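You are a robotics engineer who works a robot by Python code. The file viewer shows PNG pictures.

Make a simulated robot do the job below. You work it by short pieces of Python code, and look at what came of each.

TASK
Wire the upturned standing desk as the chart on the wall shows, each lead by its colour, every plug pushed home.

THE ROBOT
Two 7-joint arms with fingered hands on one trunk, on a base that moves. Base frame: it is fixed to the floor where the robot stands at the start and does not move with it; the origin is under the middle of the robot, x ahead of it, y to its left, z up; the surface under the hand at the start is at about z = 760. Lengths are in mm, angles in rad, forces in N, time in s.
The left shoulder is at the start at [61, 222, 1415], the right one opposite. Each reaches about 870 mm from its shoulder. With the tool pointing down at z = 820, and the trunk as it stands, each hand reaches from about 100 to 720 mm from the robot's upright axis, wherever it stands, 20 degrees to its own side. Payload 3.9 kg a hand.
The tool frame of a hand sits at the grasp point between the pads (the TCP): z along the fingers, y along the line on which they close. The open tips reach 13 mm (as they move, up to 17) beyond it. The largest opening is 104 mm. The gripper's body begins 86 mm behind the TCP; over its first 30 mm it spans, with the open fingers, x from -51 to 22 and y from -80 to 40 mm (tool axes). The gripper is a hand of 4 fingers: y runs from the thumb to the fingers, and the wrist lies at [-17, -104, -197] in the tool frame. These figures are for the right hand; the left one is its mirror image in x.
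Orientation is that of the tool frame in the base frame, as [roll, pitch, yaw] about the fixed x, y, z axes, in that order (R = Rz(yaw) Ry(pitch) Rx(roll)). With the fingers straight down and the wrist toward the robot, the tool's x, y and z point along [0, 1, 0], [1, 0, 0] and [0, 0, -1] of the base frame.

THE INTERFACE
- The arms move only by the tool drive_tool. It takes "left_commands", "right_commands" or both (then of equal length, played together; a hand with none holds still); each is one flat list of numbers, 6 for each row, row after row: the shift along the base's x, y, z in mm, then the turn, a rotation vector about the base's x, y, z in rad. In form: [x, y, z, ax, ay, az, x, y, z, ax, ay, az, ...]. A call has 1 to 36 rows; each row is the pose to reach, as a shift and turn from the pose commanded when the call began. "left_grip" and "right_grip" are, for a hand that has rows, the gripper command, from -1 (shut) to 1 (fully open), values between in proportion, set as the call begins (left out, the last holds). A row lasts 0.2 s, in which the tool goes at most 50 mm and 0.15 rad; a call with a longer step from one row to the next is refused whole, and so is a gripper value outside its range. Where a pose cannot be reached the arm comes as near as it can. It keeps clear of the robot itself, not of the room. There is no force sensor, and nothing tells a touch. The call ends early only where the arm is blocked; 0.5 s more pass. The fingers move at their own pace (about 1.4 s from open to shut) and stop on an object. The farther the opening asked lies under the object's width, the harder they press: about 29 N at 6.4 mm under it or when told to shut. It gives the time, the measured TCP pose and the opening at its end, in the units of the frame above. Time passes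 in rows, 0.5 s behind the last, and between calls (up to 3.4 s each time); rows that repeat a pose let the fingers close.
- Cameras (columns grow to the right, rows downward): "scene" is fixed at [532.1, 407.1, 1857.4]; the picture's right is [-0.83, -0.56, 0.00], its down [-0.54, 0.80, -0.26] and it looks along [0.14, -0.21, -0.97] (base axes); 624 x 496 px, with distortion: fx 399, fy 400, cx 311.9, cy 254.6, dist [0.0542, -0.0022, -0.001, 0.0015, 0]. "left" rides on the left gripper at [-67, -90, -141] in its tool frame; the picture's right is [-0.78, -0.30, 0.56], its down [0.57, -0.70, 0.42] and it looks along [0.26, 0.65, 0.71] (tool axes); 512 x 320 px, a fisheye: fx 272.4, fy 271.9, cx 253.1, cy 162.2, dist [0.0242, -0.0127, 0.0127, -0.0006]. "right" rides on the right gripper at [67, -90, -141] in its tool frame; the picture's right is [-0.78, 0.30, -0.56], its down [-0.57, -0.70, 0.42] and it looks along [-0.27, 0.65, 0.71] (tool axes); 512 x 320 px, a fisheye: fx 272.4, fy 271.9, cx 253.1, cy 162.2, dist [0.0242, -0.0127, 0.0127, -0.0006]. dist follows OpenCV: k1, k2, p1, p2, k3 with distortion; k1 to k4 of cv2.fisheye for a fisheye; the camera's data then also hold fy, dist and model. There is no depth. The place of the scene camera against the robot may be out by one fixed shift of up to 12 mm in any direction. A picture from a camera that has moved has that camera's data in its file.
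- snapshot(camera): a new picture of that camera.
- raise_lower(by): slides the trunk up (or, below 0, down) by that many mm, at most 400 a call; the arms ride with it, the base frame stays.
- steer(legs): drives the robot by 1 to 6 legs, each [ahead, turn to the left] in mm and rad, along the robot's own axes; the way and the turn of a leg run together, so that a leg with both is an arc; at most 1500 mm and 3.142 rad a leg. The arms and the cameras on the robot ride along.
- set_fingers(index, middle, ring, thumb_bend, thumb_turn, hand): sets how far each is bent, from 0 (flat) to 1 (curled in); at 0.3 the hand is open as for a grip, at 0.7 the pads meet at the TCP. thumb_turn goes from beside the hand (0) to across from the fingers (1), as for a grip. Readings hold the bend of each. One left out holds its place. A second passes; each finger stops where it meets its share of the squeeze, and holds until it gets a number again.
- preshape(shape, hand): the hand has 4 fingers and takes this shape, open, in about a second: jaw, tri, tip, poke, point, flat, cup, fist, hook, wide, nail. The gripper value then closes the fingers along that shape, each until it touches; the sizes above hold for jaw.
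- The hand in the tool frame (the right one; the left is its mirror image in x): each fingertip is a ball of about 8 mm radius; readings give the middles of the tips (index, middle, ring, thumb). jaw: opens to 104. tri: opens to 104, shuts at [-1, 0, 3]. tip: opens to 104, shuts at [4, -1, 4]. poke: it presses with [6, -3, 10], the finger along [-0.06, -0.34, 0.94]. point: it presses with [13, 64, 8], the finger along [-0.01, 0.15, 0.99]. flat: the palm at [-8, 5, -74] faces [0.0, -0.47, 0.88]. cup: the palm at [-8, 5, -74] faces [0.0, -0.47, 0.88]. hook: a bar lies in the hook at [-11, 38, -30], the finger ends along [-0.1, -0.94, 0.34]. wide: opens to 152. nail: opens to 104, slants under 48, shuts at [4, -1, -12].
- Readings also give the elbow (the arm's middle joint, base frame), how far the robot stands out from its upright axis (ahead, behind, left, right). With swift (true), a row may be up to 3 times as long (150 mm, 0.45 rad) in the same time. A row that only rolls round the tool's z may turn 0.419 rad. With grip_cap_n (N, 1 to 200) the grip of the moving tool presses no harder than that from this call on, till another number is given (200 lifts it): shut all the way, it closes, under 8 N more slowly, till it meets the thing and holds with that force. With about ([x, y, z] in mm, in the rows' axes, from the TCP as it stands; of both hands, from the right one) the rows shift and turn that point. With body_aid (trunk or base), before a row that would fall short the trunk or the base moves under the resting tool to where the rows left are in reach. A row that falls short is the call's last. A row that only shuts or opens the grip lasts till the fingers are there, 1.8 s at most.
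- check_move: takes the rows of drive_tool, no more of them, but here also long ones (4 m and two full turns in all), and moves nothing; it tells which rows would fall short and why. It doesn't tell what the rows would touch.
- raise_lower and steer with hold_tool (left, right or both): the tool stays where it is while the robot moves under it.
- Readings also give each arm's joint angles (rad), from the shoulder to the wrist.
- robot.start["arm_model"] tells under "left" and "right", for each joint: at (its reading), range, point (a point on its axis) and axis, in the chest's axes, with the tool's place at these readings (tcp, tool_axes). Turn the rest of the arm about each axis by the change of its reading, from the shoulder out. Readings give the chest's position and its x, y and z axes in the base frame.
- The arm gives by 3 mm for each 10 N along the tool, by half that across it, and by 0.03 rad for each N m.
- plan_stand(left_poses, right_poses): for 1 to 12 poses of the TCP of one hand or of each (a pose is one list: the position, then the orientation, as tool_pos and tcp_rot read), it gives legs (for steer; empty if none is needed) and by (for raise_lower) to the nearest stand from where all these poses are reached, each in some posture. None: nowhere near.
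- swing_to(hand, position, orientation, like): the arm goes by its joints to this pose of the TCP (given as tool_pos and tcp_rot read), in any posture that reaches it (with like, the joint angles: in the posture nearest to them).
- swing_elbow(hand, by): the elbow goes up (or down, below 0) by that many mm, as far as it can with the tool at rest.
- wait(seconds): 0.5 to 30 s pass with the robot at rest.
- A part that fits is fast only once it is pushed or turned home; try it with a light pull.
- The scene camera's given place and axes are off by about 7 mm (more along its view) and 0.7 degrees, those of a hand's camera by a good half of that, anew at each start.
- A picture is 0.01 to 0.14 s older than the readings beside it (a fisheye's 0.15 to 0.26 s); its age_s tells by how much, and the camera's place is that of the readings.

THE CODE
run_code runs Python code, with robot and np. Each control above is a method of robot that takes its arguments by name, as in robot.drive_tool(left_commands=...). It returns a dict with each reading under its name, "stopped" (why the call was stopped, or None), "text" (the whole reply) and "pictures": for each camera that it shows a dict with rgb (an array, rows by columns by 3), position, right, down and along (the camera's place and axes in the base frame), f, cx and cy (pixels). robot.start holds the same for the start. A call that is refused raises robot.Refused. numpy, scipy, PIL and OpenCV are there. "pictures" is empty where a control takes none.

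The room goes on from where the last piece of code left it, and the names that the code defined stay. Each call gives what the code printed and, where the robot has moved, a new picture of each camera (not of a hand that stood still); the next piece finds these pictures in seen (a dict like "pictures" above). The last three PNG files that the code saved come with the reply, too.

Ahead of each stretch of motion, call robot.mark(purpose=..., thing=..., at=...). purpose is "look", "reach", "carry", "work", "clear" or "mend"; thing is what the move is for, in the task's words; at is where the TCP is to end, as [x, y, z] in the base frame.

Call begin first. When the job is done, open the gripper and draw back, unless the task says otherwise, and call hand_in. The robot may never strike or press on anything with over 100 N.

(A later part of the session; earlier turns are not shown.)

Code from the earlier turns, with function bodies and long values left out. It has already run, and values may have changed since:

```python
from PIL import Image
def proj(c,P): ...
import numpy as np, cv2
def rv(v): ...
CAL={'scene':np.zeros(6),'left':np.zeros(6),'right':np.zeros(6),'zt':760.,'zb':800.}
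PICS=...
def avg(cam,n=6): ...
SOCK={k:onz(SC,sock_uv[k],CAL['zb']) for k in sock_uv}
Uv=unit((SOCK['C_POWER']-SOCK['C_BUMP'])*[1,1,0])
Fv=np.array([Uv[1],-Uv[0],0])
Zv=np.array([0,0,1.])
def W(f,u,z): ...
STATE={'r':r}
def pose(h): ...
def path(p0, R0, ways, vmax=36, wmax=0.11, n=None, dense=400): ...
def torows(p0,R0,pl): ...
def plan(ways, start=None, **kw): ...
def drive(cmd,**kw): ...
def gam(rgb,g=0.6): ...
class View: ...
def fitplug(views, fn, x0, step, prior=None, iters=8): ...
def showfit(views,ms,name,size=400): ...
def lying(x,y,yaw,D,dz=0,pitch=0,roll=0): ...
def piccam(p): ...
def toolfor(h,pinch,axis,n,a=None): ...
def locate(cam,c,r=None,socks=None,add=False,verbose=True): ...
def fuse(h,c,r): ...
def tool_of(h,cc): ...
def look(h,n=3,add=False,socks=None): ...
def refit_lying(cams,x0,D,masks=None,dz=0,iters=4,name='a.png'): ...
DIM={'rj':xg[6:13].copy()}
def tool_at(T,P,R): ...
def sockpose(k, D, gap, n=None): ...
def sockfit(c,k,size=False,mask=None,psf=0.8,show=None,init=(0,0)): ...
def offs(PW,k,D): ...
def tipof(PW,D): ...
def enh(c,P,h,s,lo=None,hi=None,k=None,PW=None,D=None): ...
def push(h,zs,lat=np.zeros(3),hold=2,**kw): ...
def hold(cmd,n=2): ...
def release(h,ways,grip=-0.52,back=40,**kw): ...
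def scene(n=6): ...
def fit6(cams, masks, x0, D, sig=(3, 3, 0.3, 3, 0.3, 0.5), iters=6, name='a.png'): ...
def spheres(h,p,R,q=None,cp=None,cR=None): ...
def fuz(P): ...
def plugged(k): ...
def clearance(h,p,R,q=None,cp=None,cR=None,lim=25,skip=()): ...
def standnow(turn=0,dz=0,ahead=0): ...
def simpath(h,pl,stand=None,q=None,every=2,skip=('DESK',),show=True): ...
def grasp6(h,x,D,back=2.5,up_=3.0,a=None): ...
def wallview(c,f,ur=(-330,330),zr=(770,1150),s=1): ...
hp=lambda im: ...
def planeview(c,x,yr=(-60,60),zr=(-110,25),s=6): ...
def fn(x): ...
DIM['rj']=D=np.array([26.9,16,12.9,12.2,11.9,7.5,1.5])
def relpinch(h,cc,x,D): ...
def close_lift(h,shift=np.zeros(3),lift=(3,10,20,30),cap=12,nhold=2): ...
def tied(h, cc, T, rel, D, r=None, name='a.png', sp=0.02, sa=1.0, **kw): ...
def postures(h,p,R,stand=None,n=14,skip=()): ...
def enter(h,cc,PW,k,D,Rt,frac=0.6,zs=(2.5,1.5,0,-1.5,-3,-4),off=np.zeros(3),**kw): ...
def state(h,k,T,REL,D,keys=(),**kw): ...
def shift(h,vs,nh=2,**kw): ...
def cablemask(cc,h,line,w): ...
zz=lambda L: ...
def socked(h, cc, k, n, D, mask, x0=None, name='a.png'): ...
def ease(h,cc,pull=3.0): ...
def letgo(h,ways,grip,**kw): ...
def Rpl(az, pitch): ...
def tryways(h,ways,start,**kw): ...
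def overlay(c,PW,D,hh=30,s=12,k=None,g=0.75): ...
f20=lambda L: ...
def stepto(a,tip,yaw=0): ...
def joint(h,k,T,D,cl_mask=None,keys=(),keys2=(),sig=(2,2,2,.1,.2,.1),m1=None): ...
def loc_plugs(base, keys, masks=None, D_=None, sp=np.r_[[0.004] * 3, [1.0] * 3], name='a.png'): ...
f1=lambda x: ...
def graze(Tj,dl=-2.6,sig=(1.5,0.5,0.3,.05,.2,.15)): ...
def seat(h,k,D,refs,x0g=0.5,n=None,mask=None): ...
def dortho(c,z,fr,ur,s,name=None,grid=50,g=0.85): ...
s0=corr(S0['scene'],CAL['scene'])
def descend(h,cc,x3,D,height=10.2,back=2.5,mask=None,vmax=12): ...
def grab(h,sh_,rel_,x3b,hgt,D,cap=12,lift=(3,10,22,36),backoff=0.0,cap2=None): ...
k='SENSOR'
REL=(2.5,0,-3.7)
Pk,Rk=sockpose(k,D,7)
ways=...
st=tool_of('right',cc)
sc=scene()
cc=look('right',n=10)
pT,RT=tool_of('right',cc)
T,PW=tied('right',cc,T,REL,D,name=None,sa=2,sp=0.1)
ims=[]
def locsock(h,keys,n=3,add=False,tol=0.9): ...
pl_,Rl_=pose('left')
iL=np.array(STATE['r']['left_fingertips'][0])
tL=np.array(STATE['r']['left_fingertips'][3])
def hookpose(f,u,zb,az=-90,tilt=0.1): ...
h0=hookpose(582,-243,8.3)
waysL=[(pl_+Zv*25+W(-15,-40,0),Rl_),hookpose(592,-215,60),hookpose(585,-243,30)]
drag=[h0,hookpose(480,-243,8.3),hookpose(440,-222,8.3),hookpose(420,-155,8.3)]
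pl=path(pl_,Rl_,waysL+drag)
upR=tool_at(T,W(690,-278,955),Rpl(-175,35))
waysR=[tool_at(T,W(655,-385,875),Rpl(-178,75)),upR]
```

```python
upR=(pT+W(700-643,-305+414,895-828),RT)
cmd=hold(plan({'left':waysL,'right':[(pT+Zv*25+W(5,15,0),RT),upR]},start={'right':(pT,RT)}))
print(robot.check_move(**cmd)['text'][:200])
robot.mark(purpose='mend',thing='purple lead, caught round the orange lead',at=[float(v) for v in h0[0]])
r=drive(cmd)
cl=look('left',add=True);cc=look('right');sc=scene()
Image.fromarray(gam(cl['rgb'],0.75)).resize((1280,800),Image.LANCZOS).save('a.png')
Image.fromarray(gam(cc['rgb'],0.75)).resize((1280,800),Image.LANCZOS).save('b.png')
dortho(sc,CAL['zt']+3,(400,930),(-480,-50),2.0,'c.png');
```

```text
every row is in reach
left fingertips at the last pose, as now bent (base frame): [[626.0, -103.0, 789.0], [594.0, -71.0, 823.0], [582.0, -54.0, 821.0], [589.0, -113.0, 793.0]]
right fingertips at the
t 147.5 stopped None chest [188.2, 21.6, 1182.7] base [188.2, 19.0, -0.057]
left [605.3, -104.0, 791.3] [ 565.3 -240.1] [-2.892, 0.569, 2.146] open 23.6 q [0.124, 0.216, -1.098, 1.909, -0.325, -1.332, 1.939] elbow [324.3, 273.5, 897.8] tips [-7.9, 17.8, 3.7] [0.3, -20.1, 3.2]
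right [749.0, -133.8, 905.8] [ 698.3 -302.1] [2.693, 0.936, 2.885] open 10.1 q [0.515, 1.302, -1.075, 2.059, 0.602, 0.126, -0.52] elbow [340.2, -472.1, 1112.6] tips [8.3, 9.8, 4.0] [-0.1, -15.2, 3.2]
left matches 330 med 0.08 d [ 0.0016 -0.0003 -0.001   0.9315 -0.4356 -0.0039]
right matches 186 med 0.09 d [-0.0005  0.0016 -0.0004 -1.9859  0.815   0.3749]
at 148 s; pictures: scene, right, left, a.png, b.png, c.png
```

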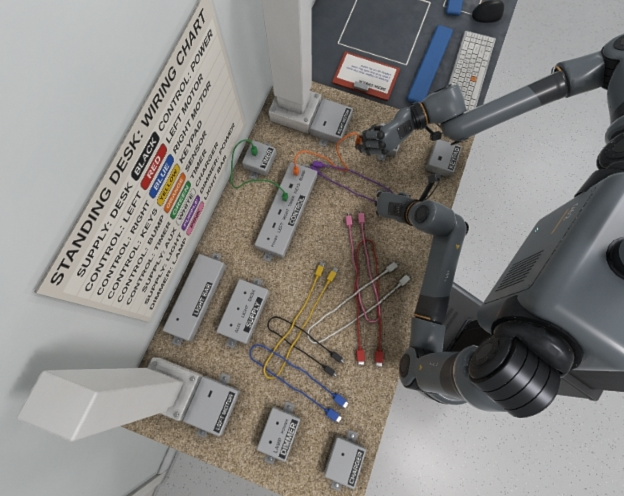

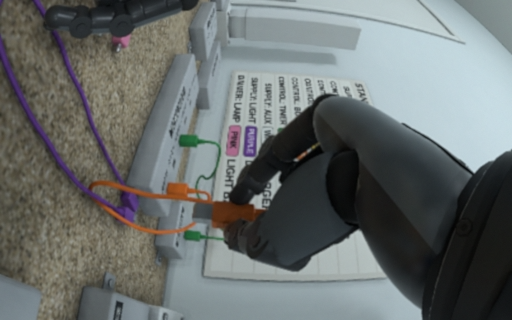

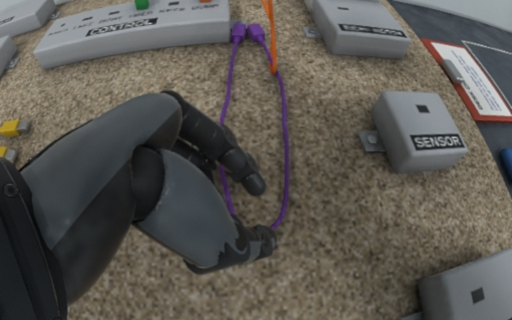

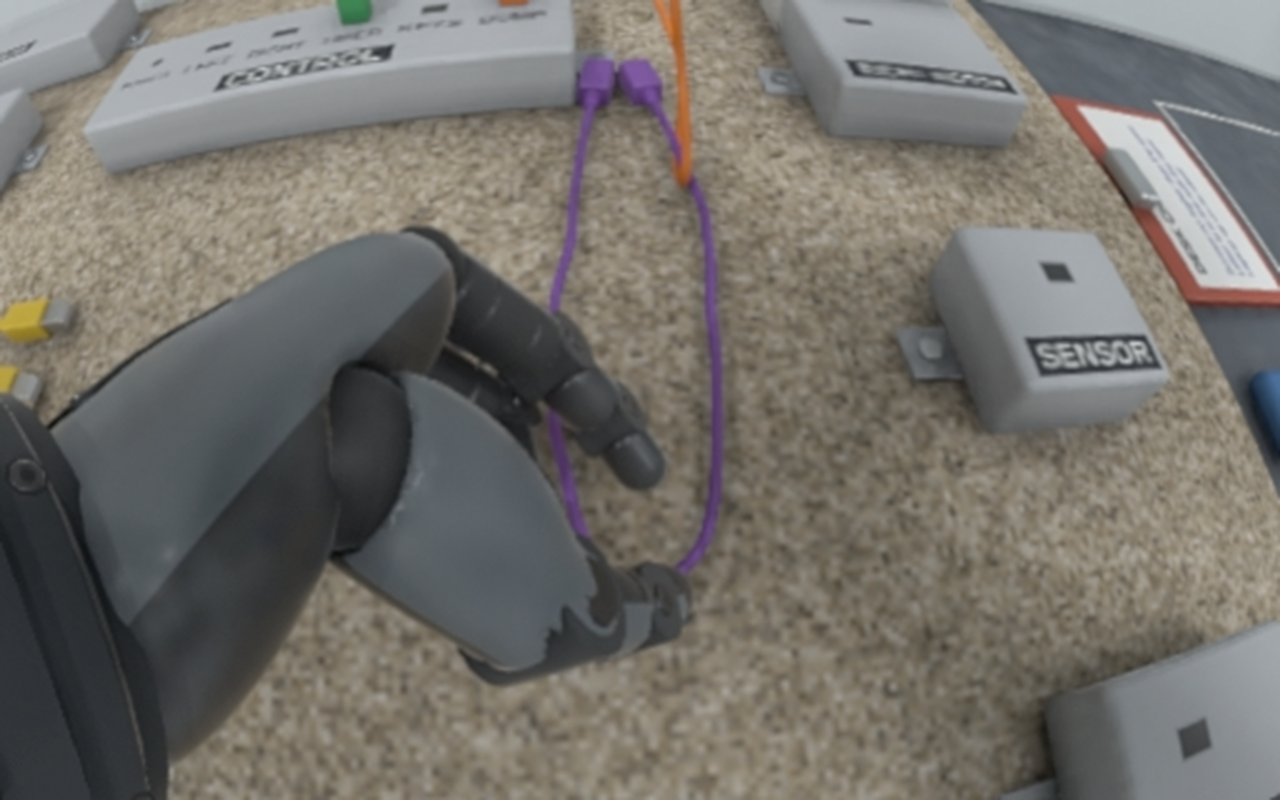

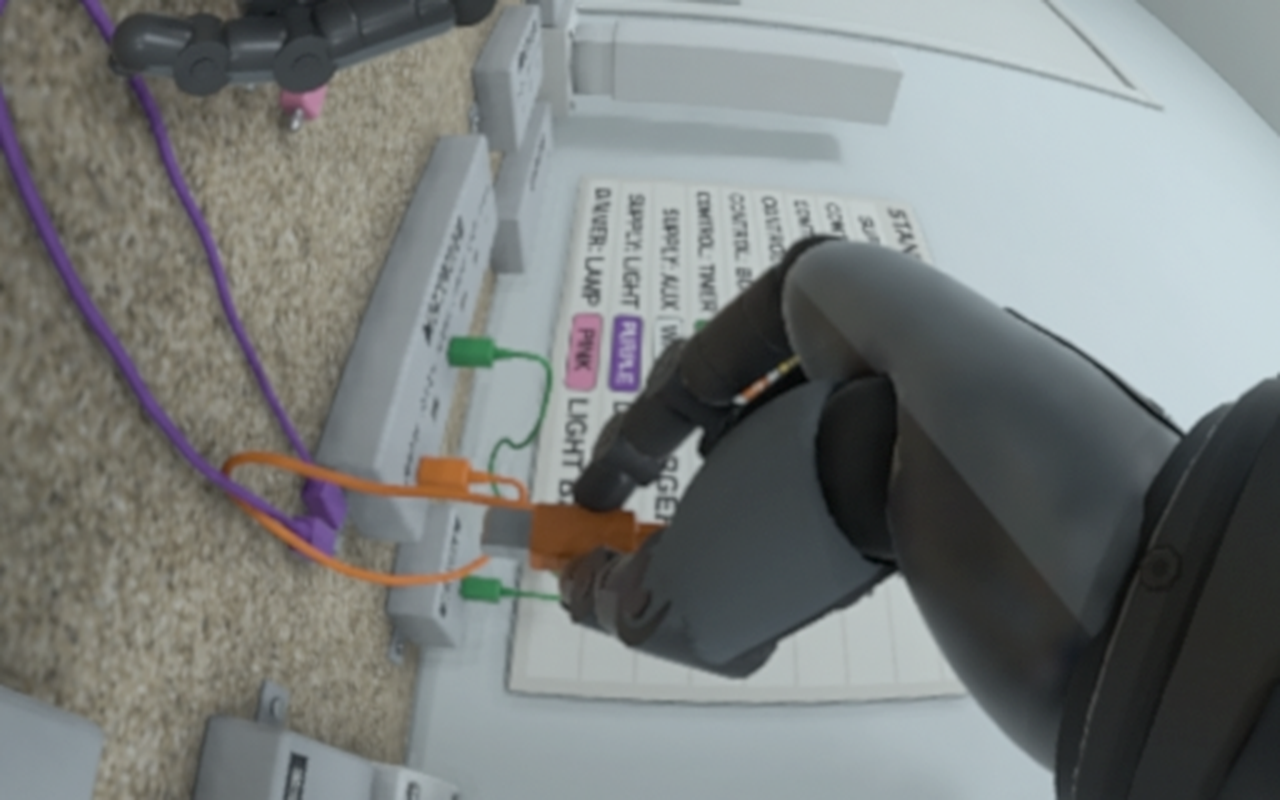

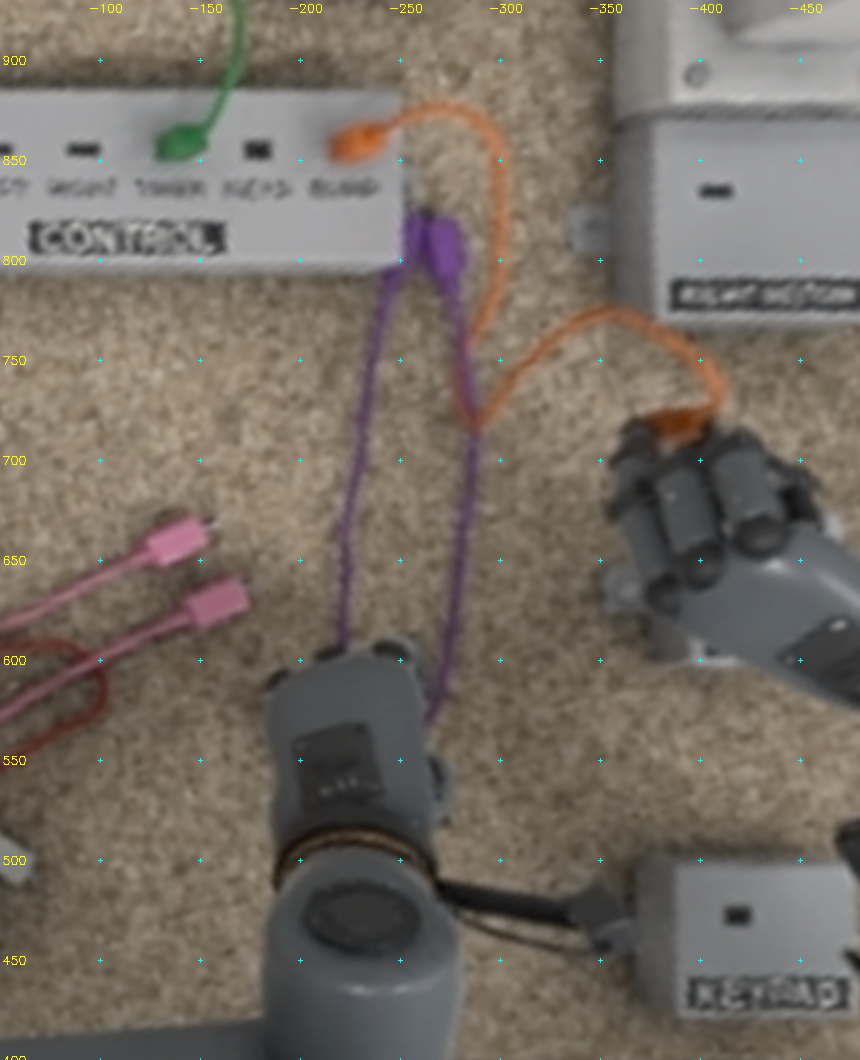

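```python
st=tool_of('left',cl)
pl=path(*st,[hookpose(580,-247,14),hookpose(574,-247,8.6)],vmax=12)+path(*hookpose(574,-247,8.6),[hookpose(500,-247,8.6)],vmax=12)
r=drive(hold({'left_commands':torows(*st,pl)}));cmdL=pl[-1]
cl=look('left');p2,R2=tool_of('left',cl);print('index ball',fuz(p2+R2@iL)-[0,0,CAL['zt']])
cc=look('right');sc=scene()
Image.fromarray(gam(cl['rgb'],0.75)).resize((1280,800),Image.LANCZOS).save('a.png')
Image.fromarray(gam(cc['rgb'],0.75)).resize((1280,800),Image.LANCZOS).save('b.png')
dortho(sc,CAL['zt']+3,(400,930),(-480,-50),2.0,'c.png');
```

```text
t 150.7 stopped None chest [187.9, 21.7, 1182.7] base [188.2, 19.0, -0.057]
left [527.6, -123.2, 772.3] [ 485.3 -241. ] [-2.896, 0.571, 2.143] open 22.2 q [0.005, 0.22, -1.269, 1.918, -0.513, -1.342, 2.065] elbow [281.6, 274.2, 893.9] tips [-7.9, 17.8, 3.7] [0.3, -20.1, 3.2]
left matches 337 med 0.08 d [ 0.0016  0.0024 -0.0035 -0.7803 -0.9111 -0.2435]
index ball [ 504.18657026 -245.44562458   12.00151803]
right matches 221 med 0.09 d [-0.0009  0.0009 -0.0008 -1.9828  0.6487  0.4587]
at 151 s; pictures: scene, left, a.png, b.png, c.png
```

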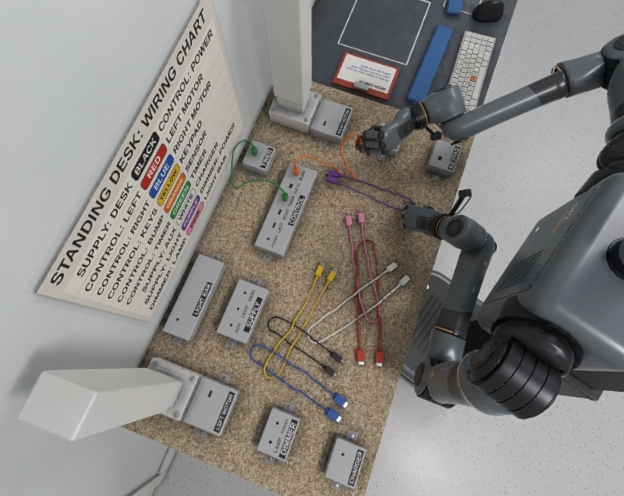

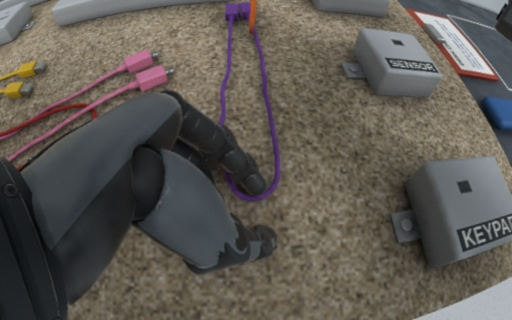

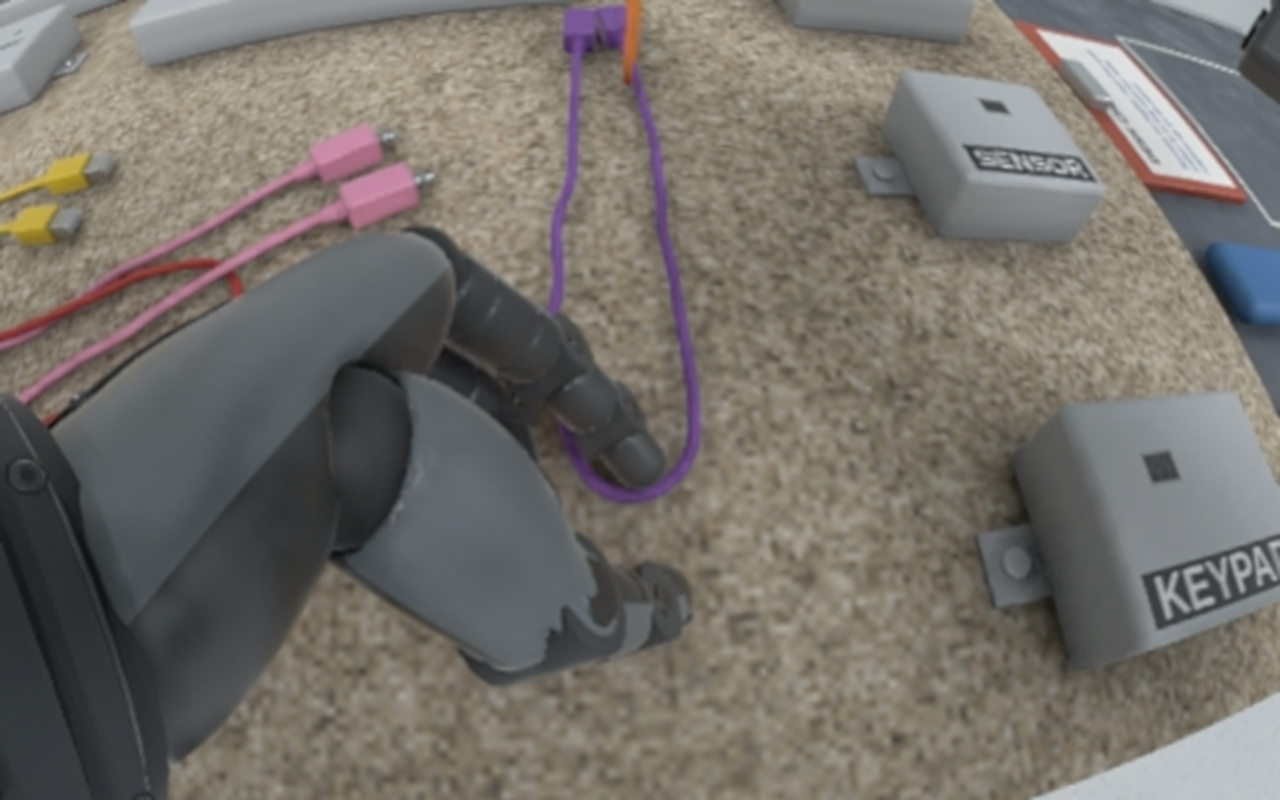

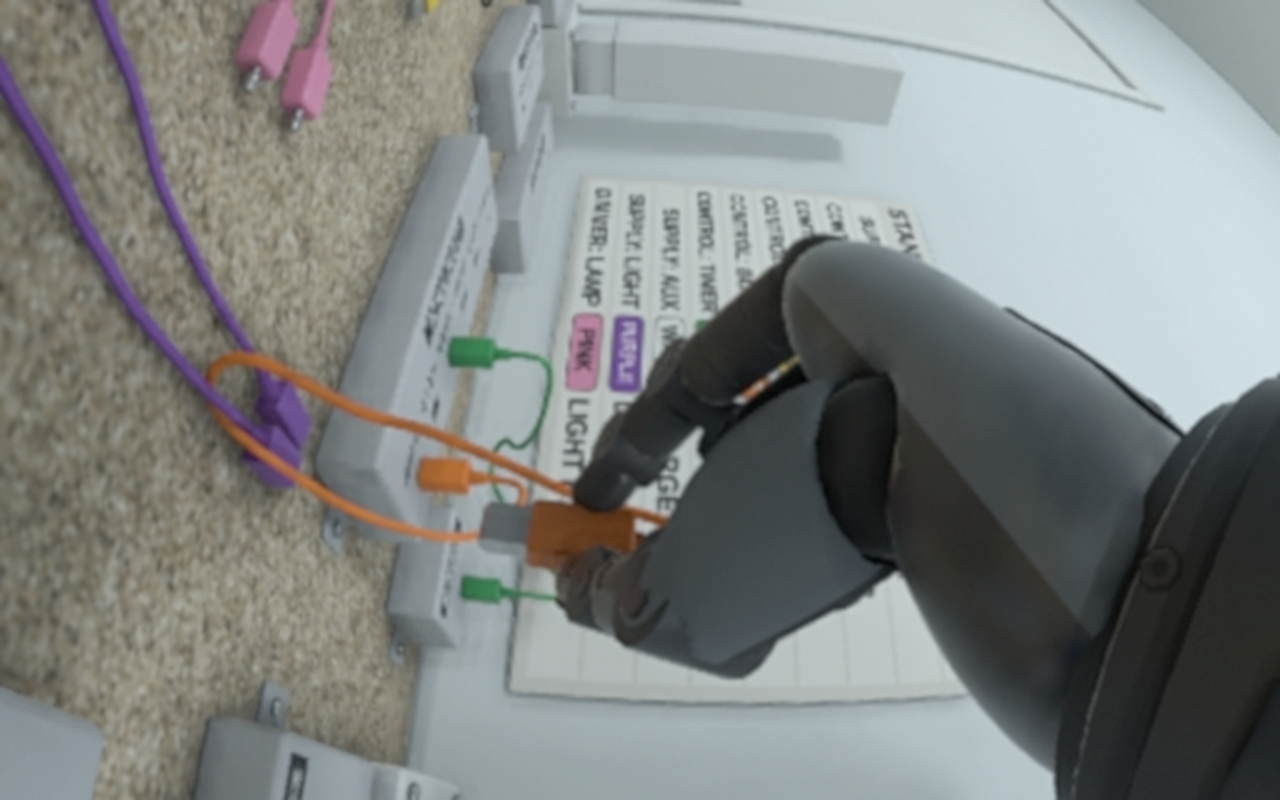

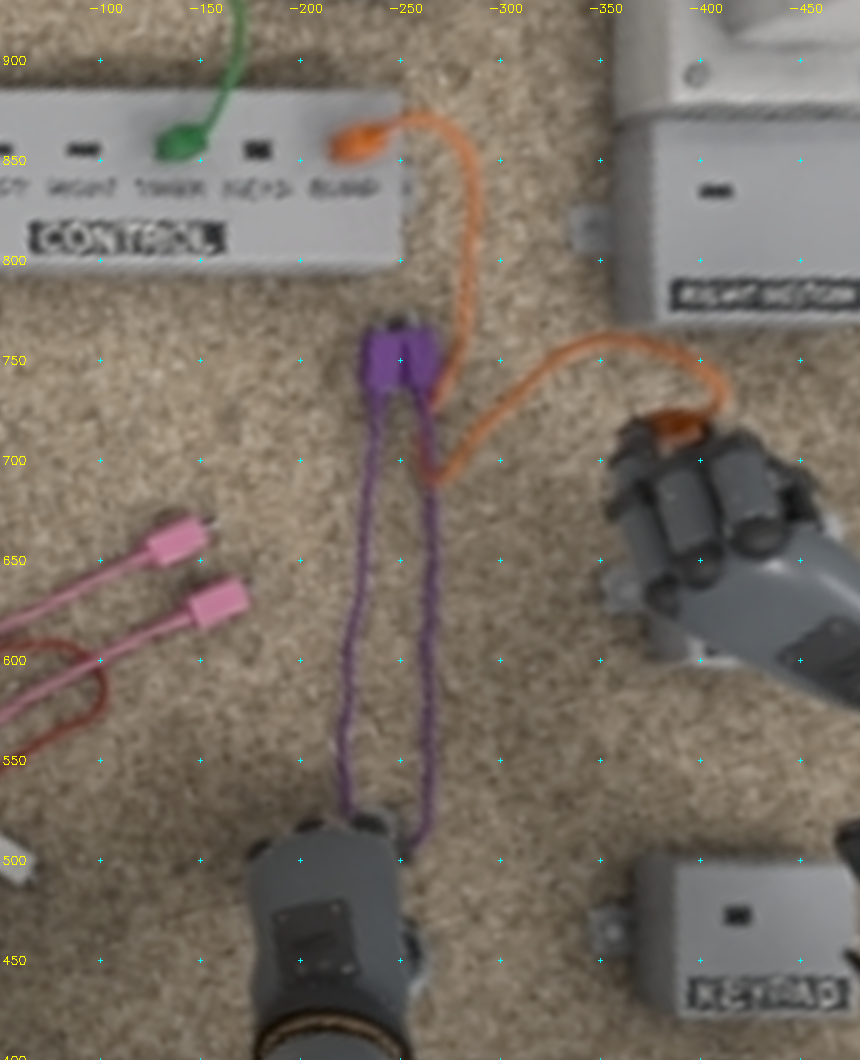

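```python
pl=path(*cmdL,[hookpose(485,-247,10.4),hookpose(428,-240,10.4)],vmax=12)
r=drive(hold({'left_commands':torows(*cmdL,pl)}));cmdL=pl[-1]
cl=look('left');p2,R2=tool_of('left',cl);print('index ball',fuz(p2+R2@iL)-[0,0,CAL['zt']])
cc=look('right');sc=scene()
Image.fromarray(gam(cc['rgb'],0.75)).resize((1280,800),Image.LANCZOS).save('b.png')
dortho(sc,CAL['zt']+3,(380,930),(-480,-50),2.0,'c.png');
```

```text
t 153.0 stopped None chest [189.1, 22.3, 1182.4] base [188.2, 19.0, -0.057]
left [453.1, -132.4, 772.4] [ 410.6 -232.8] [-2.887, 0.568, 2.15] open 22.6 q [-0.098, 0.223, -1.421, 1.939, -0.667, -1.396, 2.152] elbow [248.9, 280.6, 894.2] tips [-8.3, 16.3, 3.9] [0.3, -20.1, 3.2]
left matches 254 med 0.09 d [ 0.0016  0.0007 -0.0005  0.7345  0.8933  0.8725]
index ball [ 428.83868324 -238.9254247    10.75671206]
right matches 226 med 0.09 d [-0.0008  0.0012 -0.0005 -2.0747  0.5968  0.4712]
at 153 s; pictures: scene, left, b.png, c.png
```

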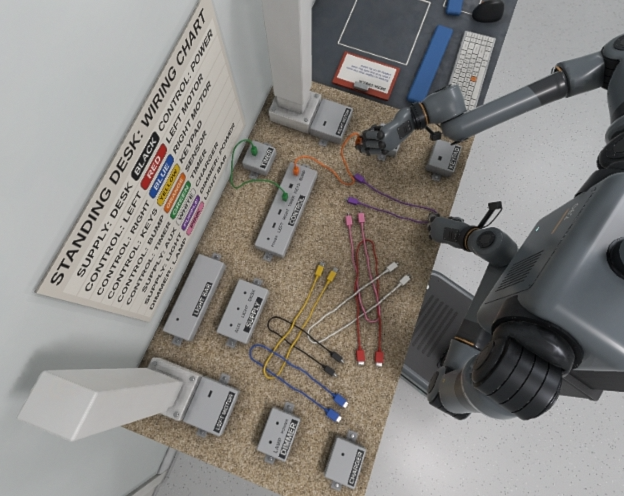

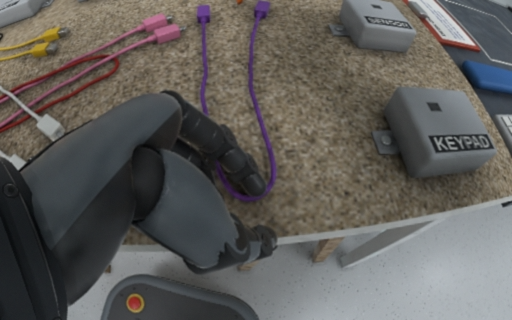

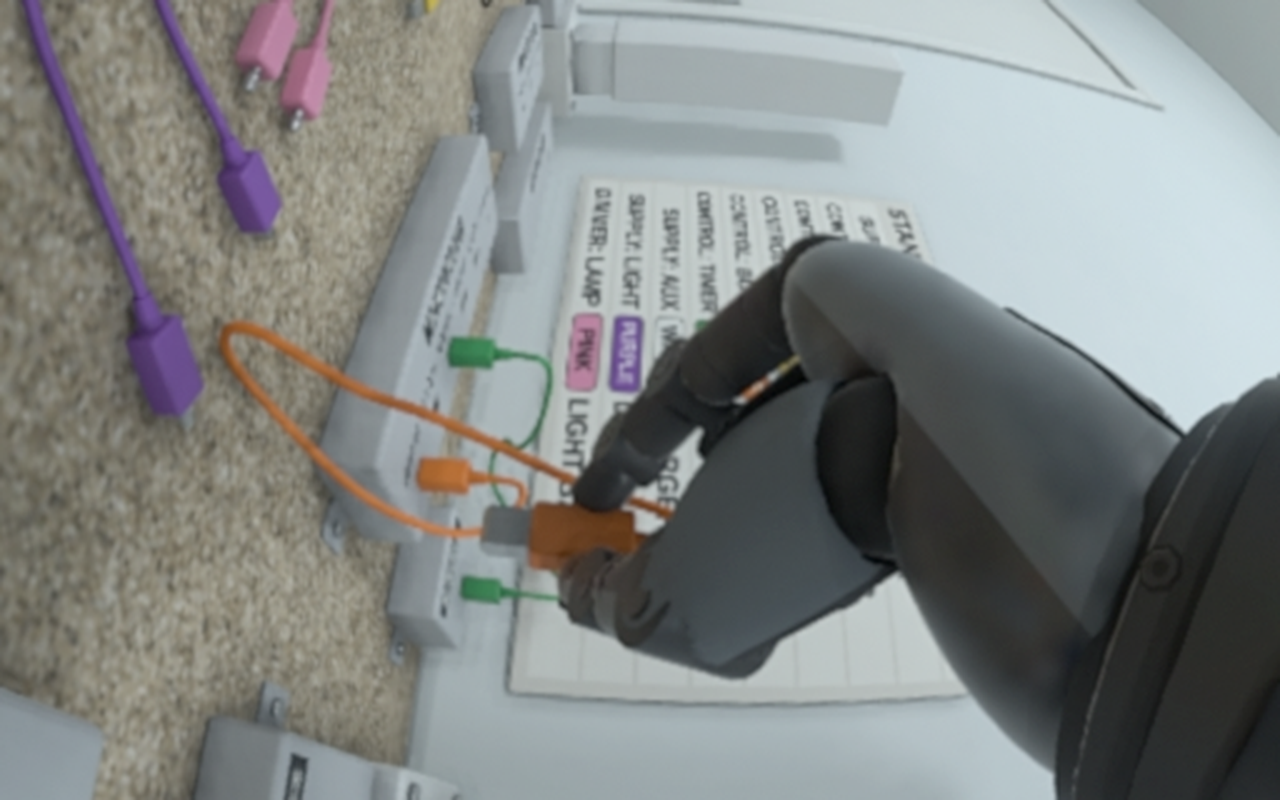

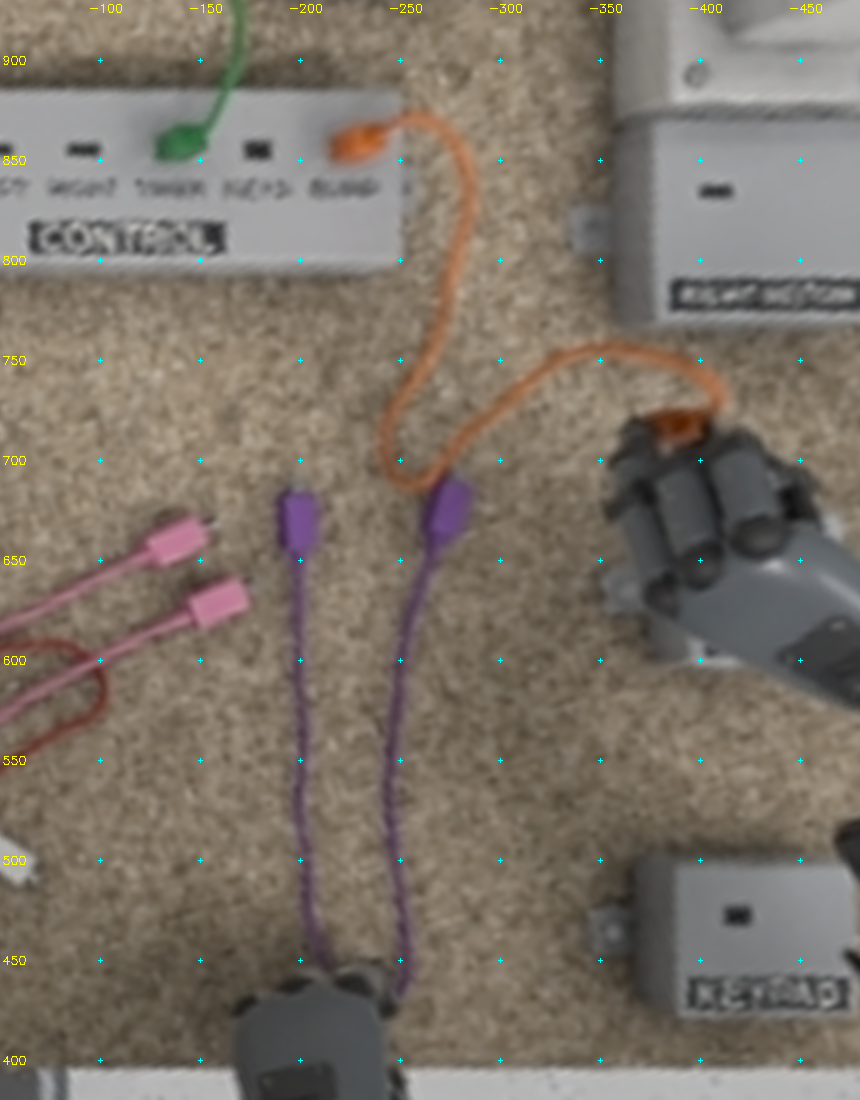

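```python
cl=look('left',n=8,add=True);cc=look('right',n=8,add=True);sc=scene(8)
Db=np.array([27,16,14,9,5.5,0,1.5]);print(DIM)
def xy(f,u,deg): p=W(f,u,0);return np.array([p[0],p[1],np.radians(deg)+0.231])
PL={'pu1':xy(668,-198,2),'pu2':xy(673,-272,-15),'pk1':xy(660,-138,-66),'pk2':xy(628,-158,-66)}
for n_ in PL: PL[n_]=refit_lying([cc,cl,sc] if n_[:2]=='pk' else [cc,sc],PL[n_],Db,iters=6,name=None)
vs=[];own=[]
for i_,n_ in enumerate(PL):
    for c_ in ([cc,cl,sc] if n_[:2]=='pk' else [cc,sc]):
        vs.append(View(c_,*lying(*PL[n_],Db),ss=4,pad=4,psf=0.8 if c_['model']=='fisheye' else 0.6));own.append(i_)
def fnb(x):
    D_=np.r_[x[12:17],0,1.5];return [lying(*x[3*i:3*i+3],D_) for i in own]
xb,sd=fitplug(vs,fnb,np.r_[np.concatenate(list(PL.values())),Db[:5]],[.4,.4,.03]*4+[.4]*5,iters=6)
print(np.round(xb,2),np.round(sd[12:],2));showfit(vs,fnb(xb),'a.png',170)
```

```text
left matches 255 med 0.09 d [ 0.0016  0.0007 -0.0005  0.7378  0.886   0.8643]
right matches 225 med 0.09 d [-0.0009  0.0011 -0.0005 -2.0596  0.5818  0.4748]
{'rj': array([26.9, 16. , 12.9, 12.2, 11.9,  7.5,  1.5])}
plug [695.44 -39.22   0.26] [0.11 0.1  0.01]
plug [ 718.26 -109.65   -0.1 ] [0.08 0.06 0.01]
plug [672.44  18.52  -0.89] [0.09 0.1  0.01]
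plug [647.7   -7.81  -0.98] [0.08 0.1  0.01]
[ 696.13  -38.09    0.28  719.44 -108.91   -0.09  673.16   19.19   -0.89  648.47   -7.12   -0.96   26.27   16.14   12.75    9.58    4.86] [0.09 0.09 0.06 0.23 0.16]
at 153 s; pictures: a.png
```

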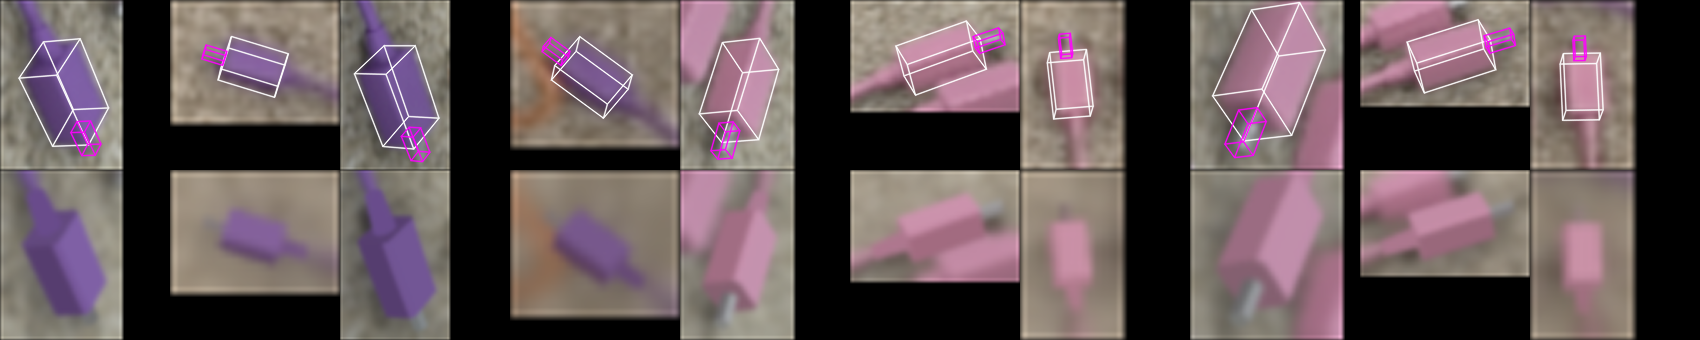

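```python
DIM['round']=Db=np.array([26.7,16,12.9,10,5.3,0,1.5])
for i_,n_ in enumerate(PL): PL[n_]=xb[3*i_:3*i_+3]
def nd(az): return np.cos(np.radians(az))*Fv+np.sin(np.radians(az))*Uv
TT={h:grasp6(h,np.zeros(6),Db,up_=3.8)[2] for h in ('left','right')}
for h in ('left','right'):
    print(h,'pick pu1');postures(h,*grasp6(h,np.r_[PL['pu1'],0,0,0],Db,up_=3.8)[:2],n=6,skip=('DESK',))
for h,kk,azs in (('right','S_LIGHT',(150,180,210)),('left','S_LIGHT',(180,225,270)),('left','D_POWER',(180,225,270))):
    for az in azs:
        print(h,kk,az);postures(h,*tool_at(TT[h],*sockpose(kk,Db,-10,nd(az))),n=3,skip=('DESK',))
```

```text
left pick pu1
[1.13, -0.01, -1.59, 1.17, 0.98, -1.96, -2.44] [545.0, 19.0, 1051.0] {}
[1.22, -0.05, -1.46, 0.83, -2.27, 1.88, 0.35] [546.0, 0.0, 1075.0] {}
[1.29, -0.06, -1.57, 0.81, -2.12, 1.83, 0.38] [548.0, -7.0, 1089.0] {}
right pick pu1
[0.19, 0.09, -0.95, 1.6, -0.56, -1.72, 2.6] [262.0, -277.0, 900.0] {}
[0.33, 0.23, -1.1, 1.65, -0.34, -1.81, 2.76] [292.0, -319.0, 915.0] {}
[1.08, 0.49, -1.77, 1.83, 0.52, -1.76, -2.81] [434.0, -394.0, 1065.0] {}
[1.18, 0.48, -1.85, 1.84, 0.61, -1.72, -2.74] [448.0, -388.0, 1088.0] {}
[1.54, 0.36, -2.14, 1.88, 0.91, -1.47, -2.49] [491.0, -338.0, 1176.0] {}
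[0.06, -0.01, -0.6, 1.83, 2.42, 1.65, -1.0] [239.0, -247.0, 895.0] {}
right S_LIGHT 150
right S_LIGHT 180
right S_LIGHT 210
left S_LIGHT 180
[0.49, 1.56, -1.18, 1.55, -2.24, -0.45, 2.7] [471.0, 422.0, 1173.0] {'SUPPLY': ('th1', 7)}
[-0.15, 1.32, -0.48, 1.85, 1.06, 0.16, -0.96] [398.0, 438.0, 1095.0] {'SUPPLY': ('th1', 7)}
[0.21, 1.55, -0.95, 1.89, 1.53, 0.36, -1.22] [445.0, 434.0, 1158.0] {'SUPPLY': ('th1', 7)}
left S_LIGHT 225
[-0.06, -0.26, 0.25, 1.82, -0.36, -0.47, -0.88] [312.0, 105.0, 900.0] {'SUPPLY': ('th1', 7)}
[-0.18, 0.33, -0.12, 1.76, -0.65, -0.59, 0.05] [321.0, 265.0, 907.0] {'SUPPLY': ('th1', 7)}
[-0.07, 0.92, -0.53, 1.78, -0.64, -0.82, 0.7] [391.0, 382.0, 995.0] {'SUPPLY': ('th1', 7)}
left S_LIGHT 270
[0.23, -0.02, 0.02, 1.32, -1.23, -1.22, 0.48] [409.0, 136.0, 907.0] {'CONTROL': ('cam', 11), 'SUPPLY': ('th1', 7)}
[0.23, 0.14, -0.16, 1.33, -1.05, -1.34, 0.53] [421.0, 174.0, 909.0] {'CONTROL': ('cam', 11), 'SUPPLY': ('th1', 7)}
[1.23, 0.95, -1.71, 1.44, -2.67, 1.65, -1.91] [609.0, 259.0, 1156.0] {'CONTROL': ('cam', 11), 'SUPPLY': ('th1', 7)}
left D_POWER 180
[-0.32, 0.16, 1.12, 1.84, 1.58, -1.6, -2.3] [259.0, 264.0, 912.0] {'DIMMER': ('th1', 7), 'CHARGERBOX': ('cam', 8)}
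[-0.86, 0.76, 0.37, 1.51, -0.54, 0.97, 0.15] [190.0, 404.0, 1053.0] {'DIMMER': ('th1', 7), 'CHARGERBOX': ('cam', 8)}
[-0.97, 1.88, -0.5, 1.78, 1.15, 1.17, -0.87] [388.0, 446.0, 1249.0] {'DIMMER': ('th1', 7), 'CHARGERBOX': ('cam', 8)}
left D_POWER 225
[-0.92, 0.35, 0.27, 2.07, -0.14, -0.06, -0.28] [124.0, 310.0, 1007.0] {'DIMMER': ('th1', 7), 'CHARGERBOX': ('cam', 24)}
[-0.91, 0.36, 0.29, 1.99, -0.55, 0.01, 0.15] [125.0, 314.0, 1008.0] {'DIMMER': ('th1', 7), 'CHARGERBOX': ('cam', 24)}
[0.69, 1.97, -1.98, 2.28, 2.21, 1.14, -1.45] [402.0, 438.0, 1266.0] {'DIMMER': ('th1', 7), 'CHARGERBOX': ('cam', 24)}
left D_POWER 270
[-0.42, -0.26, 0.4, 1.99, -1.08, -0.64, 0.14] [219.0, 132.0, 912.0] {'DIMMER': ('th1', 7)}
[-0.64, 0.57, -0.04, 2.01, -0.8, -1.18, 0.72] [210.0, 352.0, 978.0] {'DIMMER': ('th1', 7)}
[-0.64, 0.56, -0.04, 2.01, -0.8, -1.18, 0.72] [210.0, 352.0, 978.0] {'DIMMER': ('th1', 7)}
at 153 s; pictures: none, as the robot has not moved
```

```python
pl=path(*cmdL,[hookpose(405,-218,10.4),hookpose(372,-182,10.2)],vmax=14)
pl+=[hookpose(378,-182,14),hookpose(388,-178,30)]
print(robot.check_move(left_commands=torows(*cmdL,pl))['text'][:150])
r=drive({'left_commands':torows(*cmdL,pl)});cmdL=pl[-1]
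Y1=np.array([660.65,187.9,-1.36]);py,Ry,Ty=grasp6('left',np.r_[Y1,0,0,0],D,up_=3.8)
Pk,Rk=sockpose(k,D,4.5)
Tc=(T[0],T[1]@rv([0.04,0,0]))
ways=[tool_at(Tc,Pk+W(5,20,45),Rk),tool_at(Tc,Pk+Zv*10,Rk),tool_at(Tc,Pk,Rk)]
cmd=hold(plan({'right':ways,'left':[(cmdL[0]+W(60,60,45),cmdL[1]),(py+W(-40,-10,70),Ry),(py+Zv*30,Ry)]},start={'right':tool_of('right',cc),'left':cmdL}))
print(robot.check_move(**cmd)['text'][:150])
robot.mark(purpose='carry',thing='orange lead, second plug to SENSOR',at=[float(v) for v in SOCK[k]+Zv*16])
r=drive(cmd);STATE['cmd']=ways[-1]
cc,T,PW=state('right',k,T,REL,D,keys=[],sp=0.1)
sc=scene();dortho(sc,CAL['zt']+3,(330,930),(-480,50),1.8,'c.png');
```

```text
every row is in reach
left fingertips at the last pose, as now bent (base frame): [[418.0, -82.0, 788.0], [387.0, -49.0, 822.0], [375.0, -32.0, 820.0]
t 155.4 stopped None chest [189.1, 22.2, 1181.9] base [188.2, 19.0, -0.057]
left [396.2, -79.9, 789.4] [ 367.3 -168.7] [-2.886, 0.561, 2.146] open 23.9 q [-0.213, 0.419, -1.52, 2.142, -0.796, -1.428, 2.187] elbow [212.8, 332.0, 913.1] tips [-8.5, 17.9, 3.5] [0.3, -20.1, 3.2]
left hand would fall short: row 1, 2, 3, 4, 5, 6, 7, 8, 9, 10, 11, 12, 13, 14, 15, 16 (row 1: the arm would meet the robot's body; short by 15.0 mm an
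t 156.0 stopped None chest [188.7, 21.8, 1181.9] base [188.2, 19.0, -0.057]
left [396.0, -80.3, 789.3] [ 367. -169.] [-2.888, 0.562, 2.147] open 23.9 q [-0.213, 0.417, -1.52, 2.142, -0.798, -1.428, 2.187] elbow [212.8, 332.0, 913.1] tips [-8.5, 17.9, 3.5] [0.3, -20.1, 3.2]
right [746.4, -140.1, 904.8] [ 694.3 -307.6] [2.681, 0.942, 2.874] open 10.5 q [0.496, 1.316, -1.068, 2.061, 0.599, 0.148, -0.524] elbow [335.2, -473.6, 1113.4] tips [8.3, 9.8, 4.0] [1.2, -14.4, 2.2]
right matches 230 med 0.09 d [ 0.0009 -0.0017  0.     -0.0953 -0.4555  2.0429]
lag (tool - command) [ 53.43 106.03  69.96] [-0.013  0.111  0.108]
in hand change [ 0.04   0.002 -0.039  0.041  0.019 -0.025] sd [0.085 0.081 0.171 0.013 0.015 0.006] rms [10.2]
rel [ 2.61 -0.09 -3.69]
TIP [ 49.81 106.47  73.94] [-0.094  0.008 -0.106]
at 156 s; pictures: scene, right, left, b.png, c.png
```

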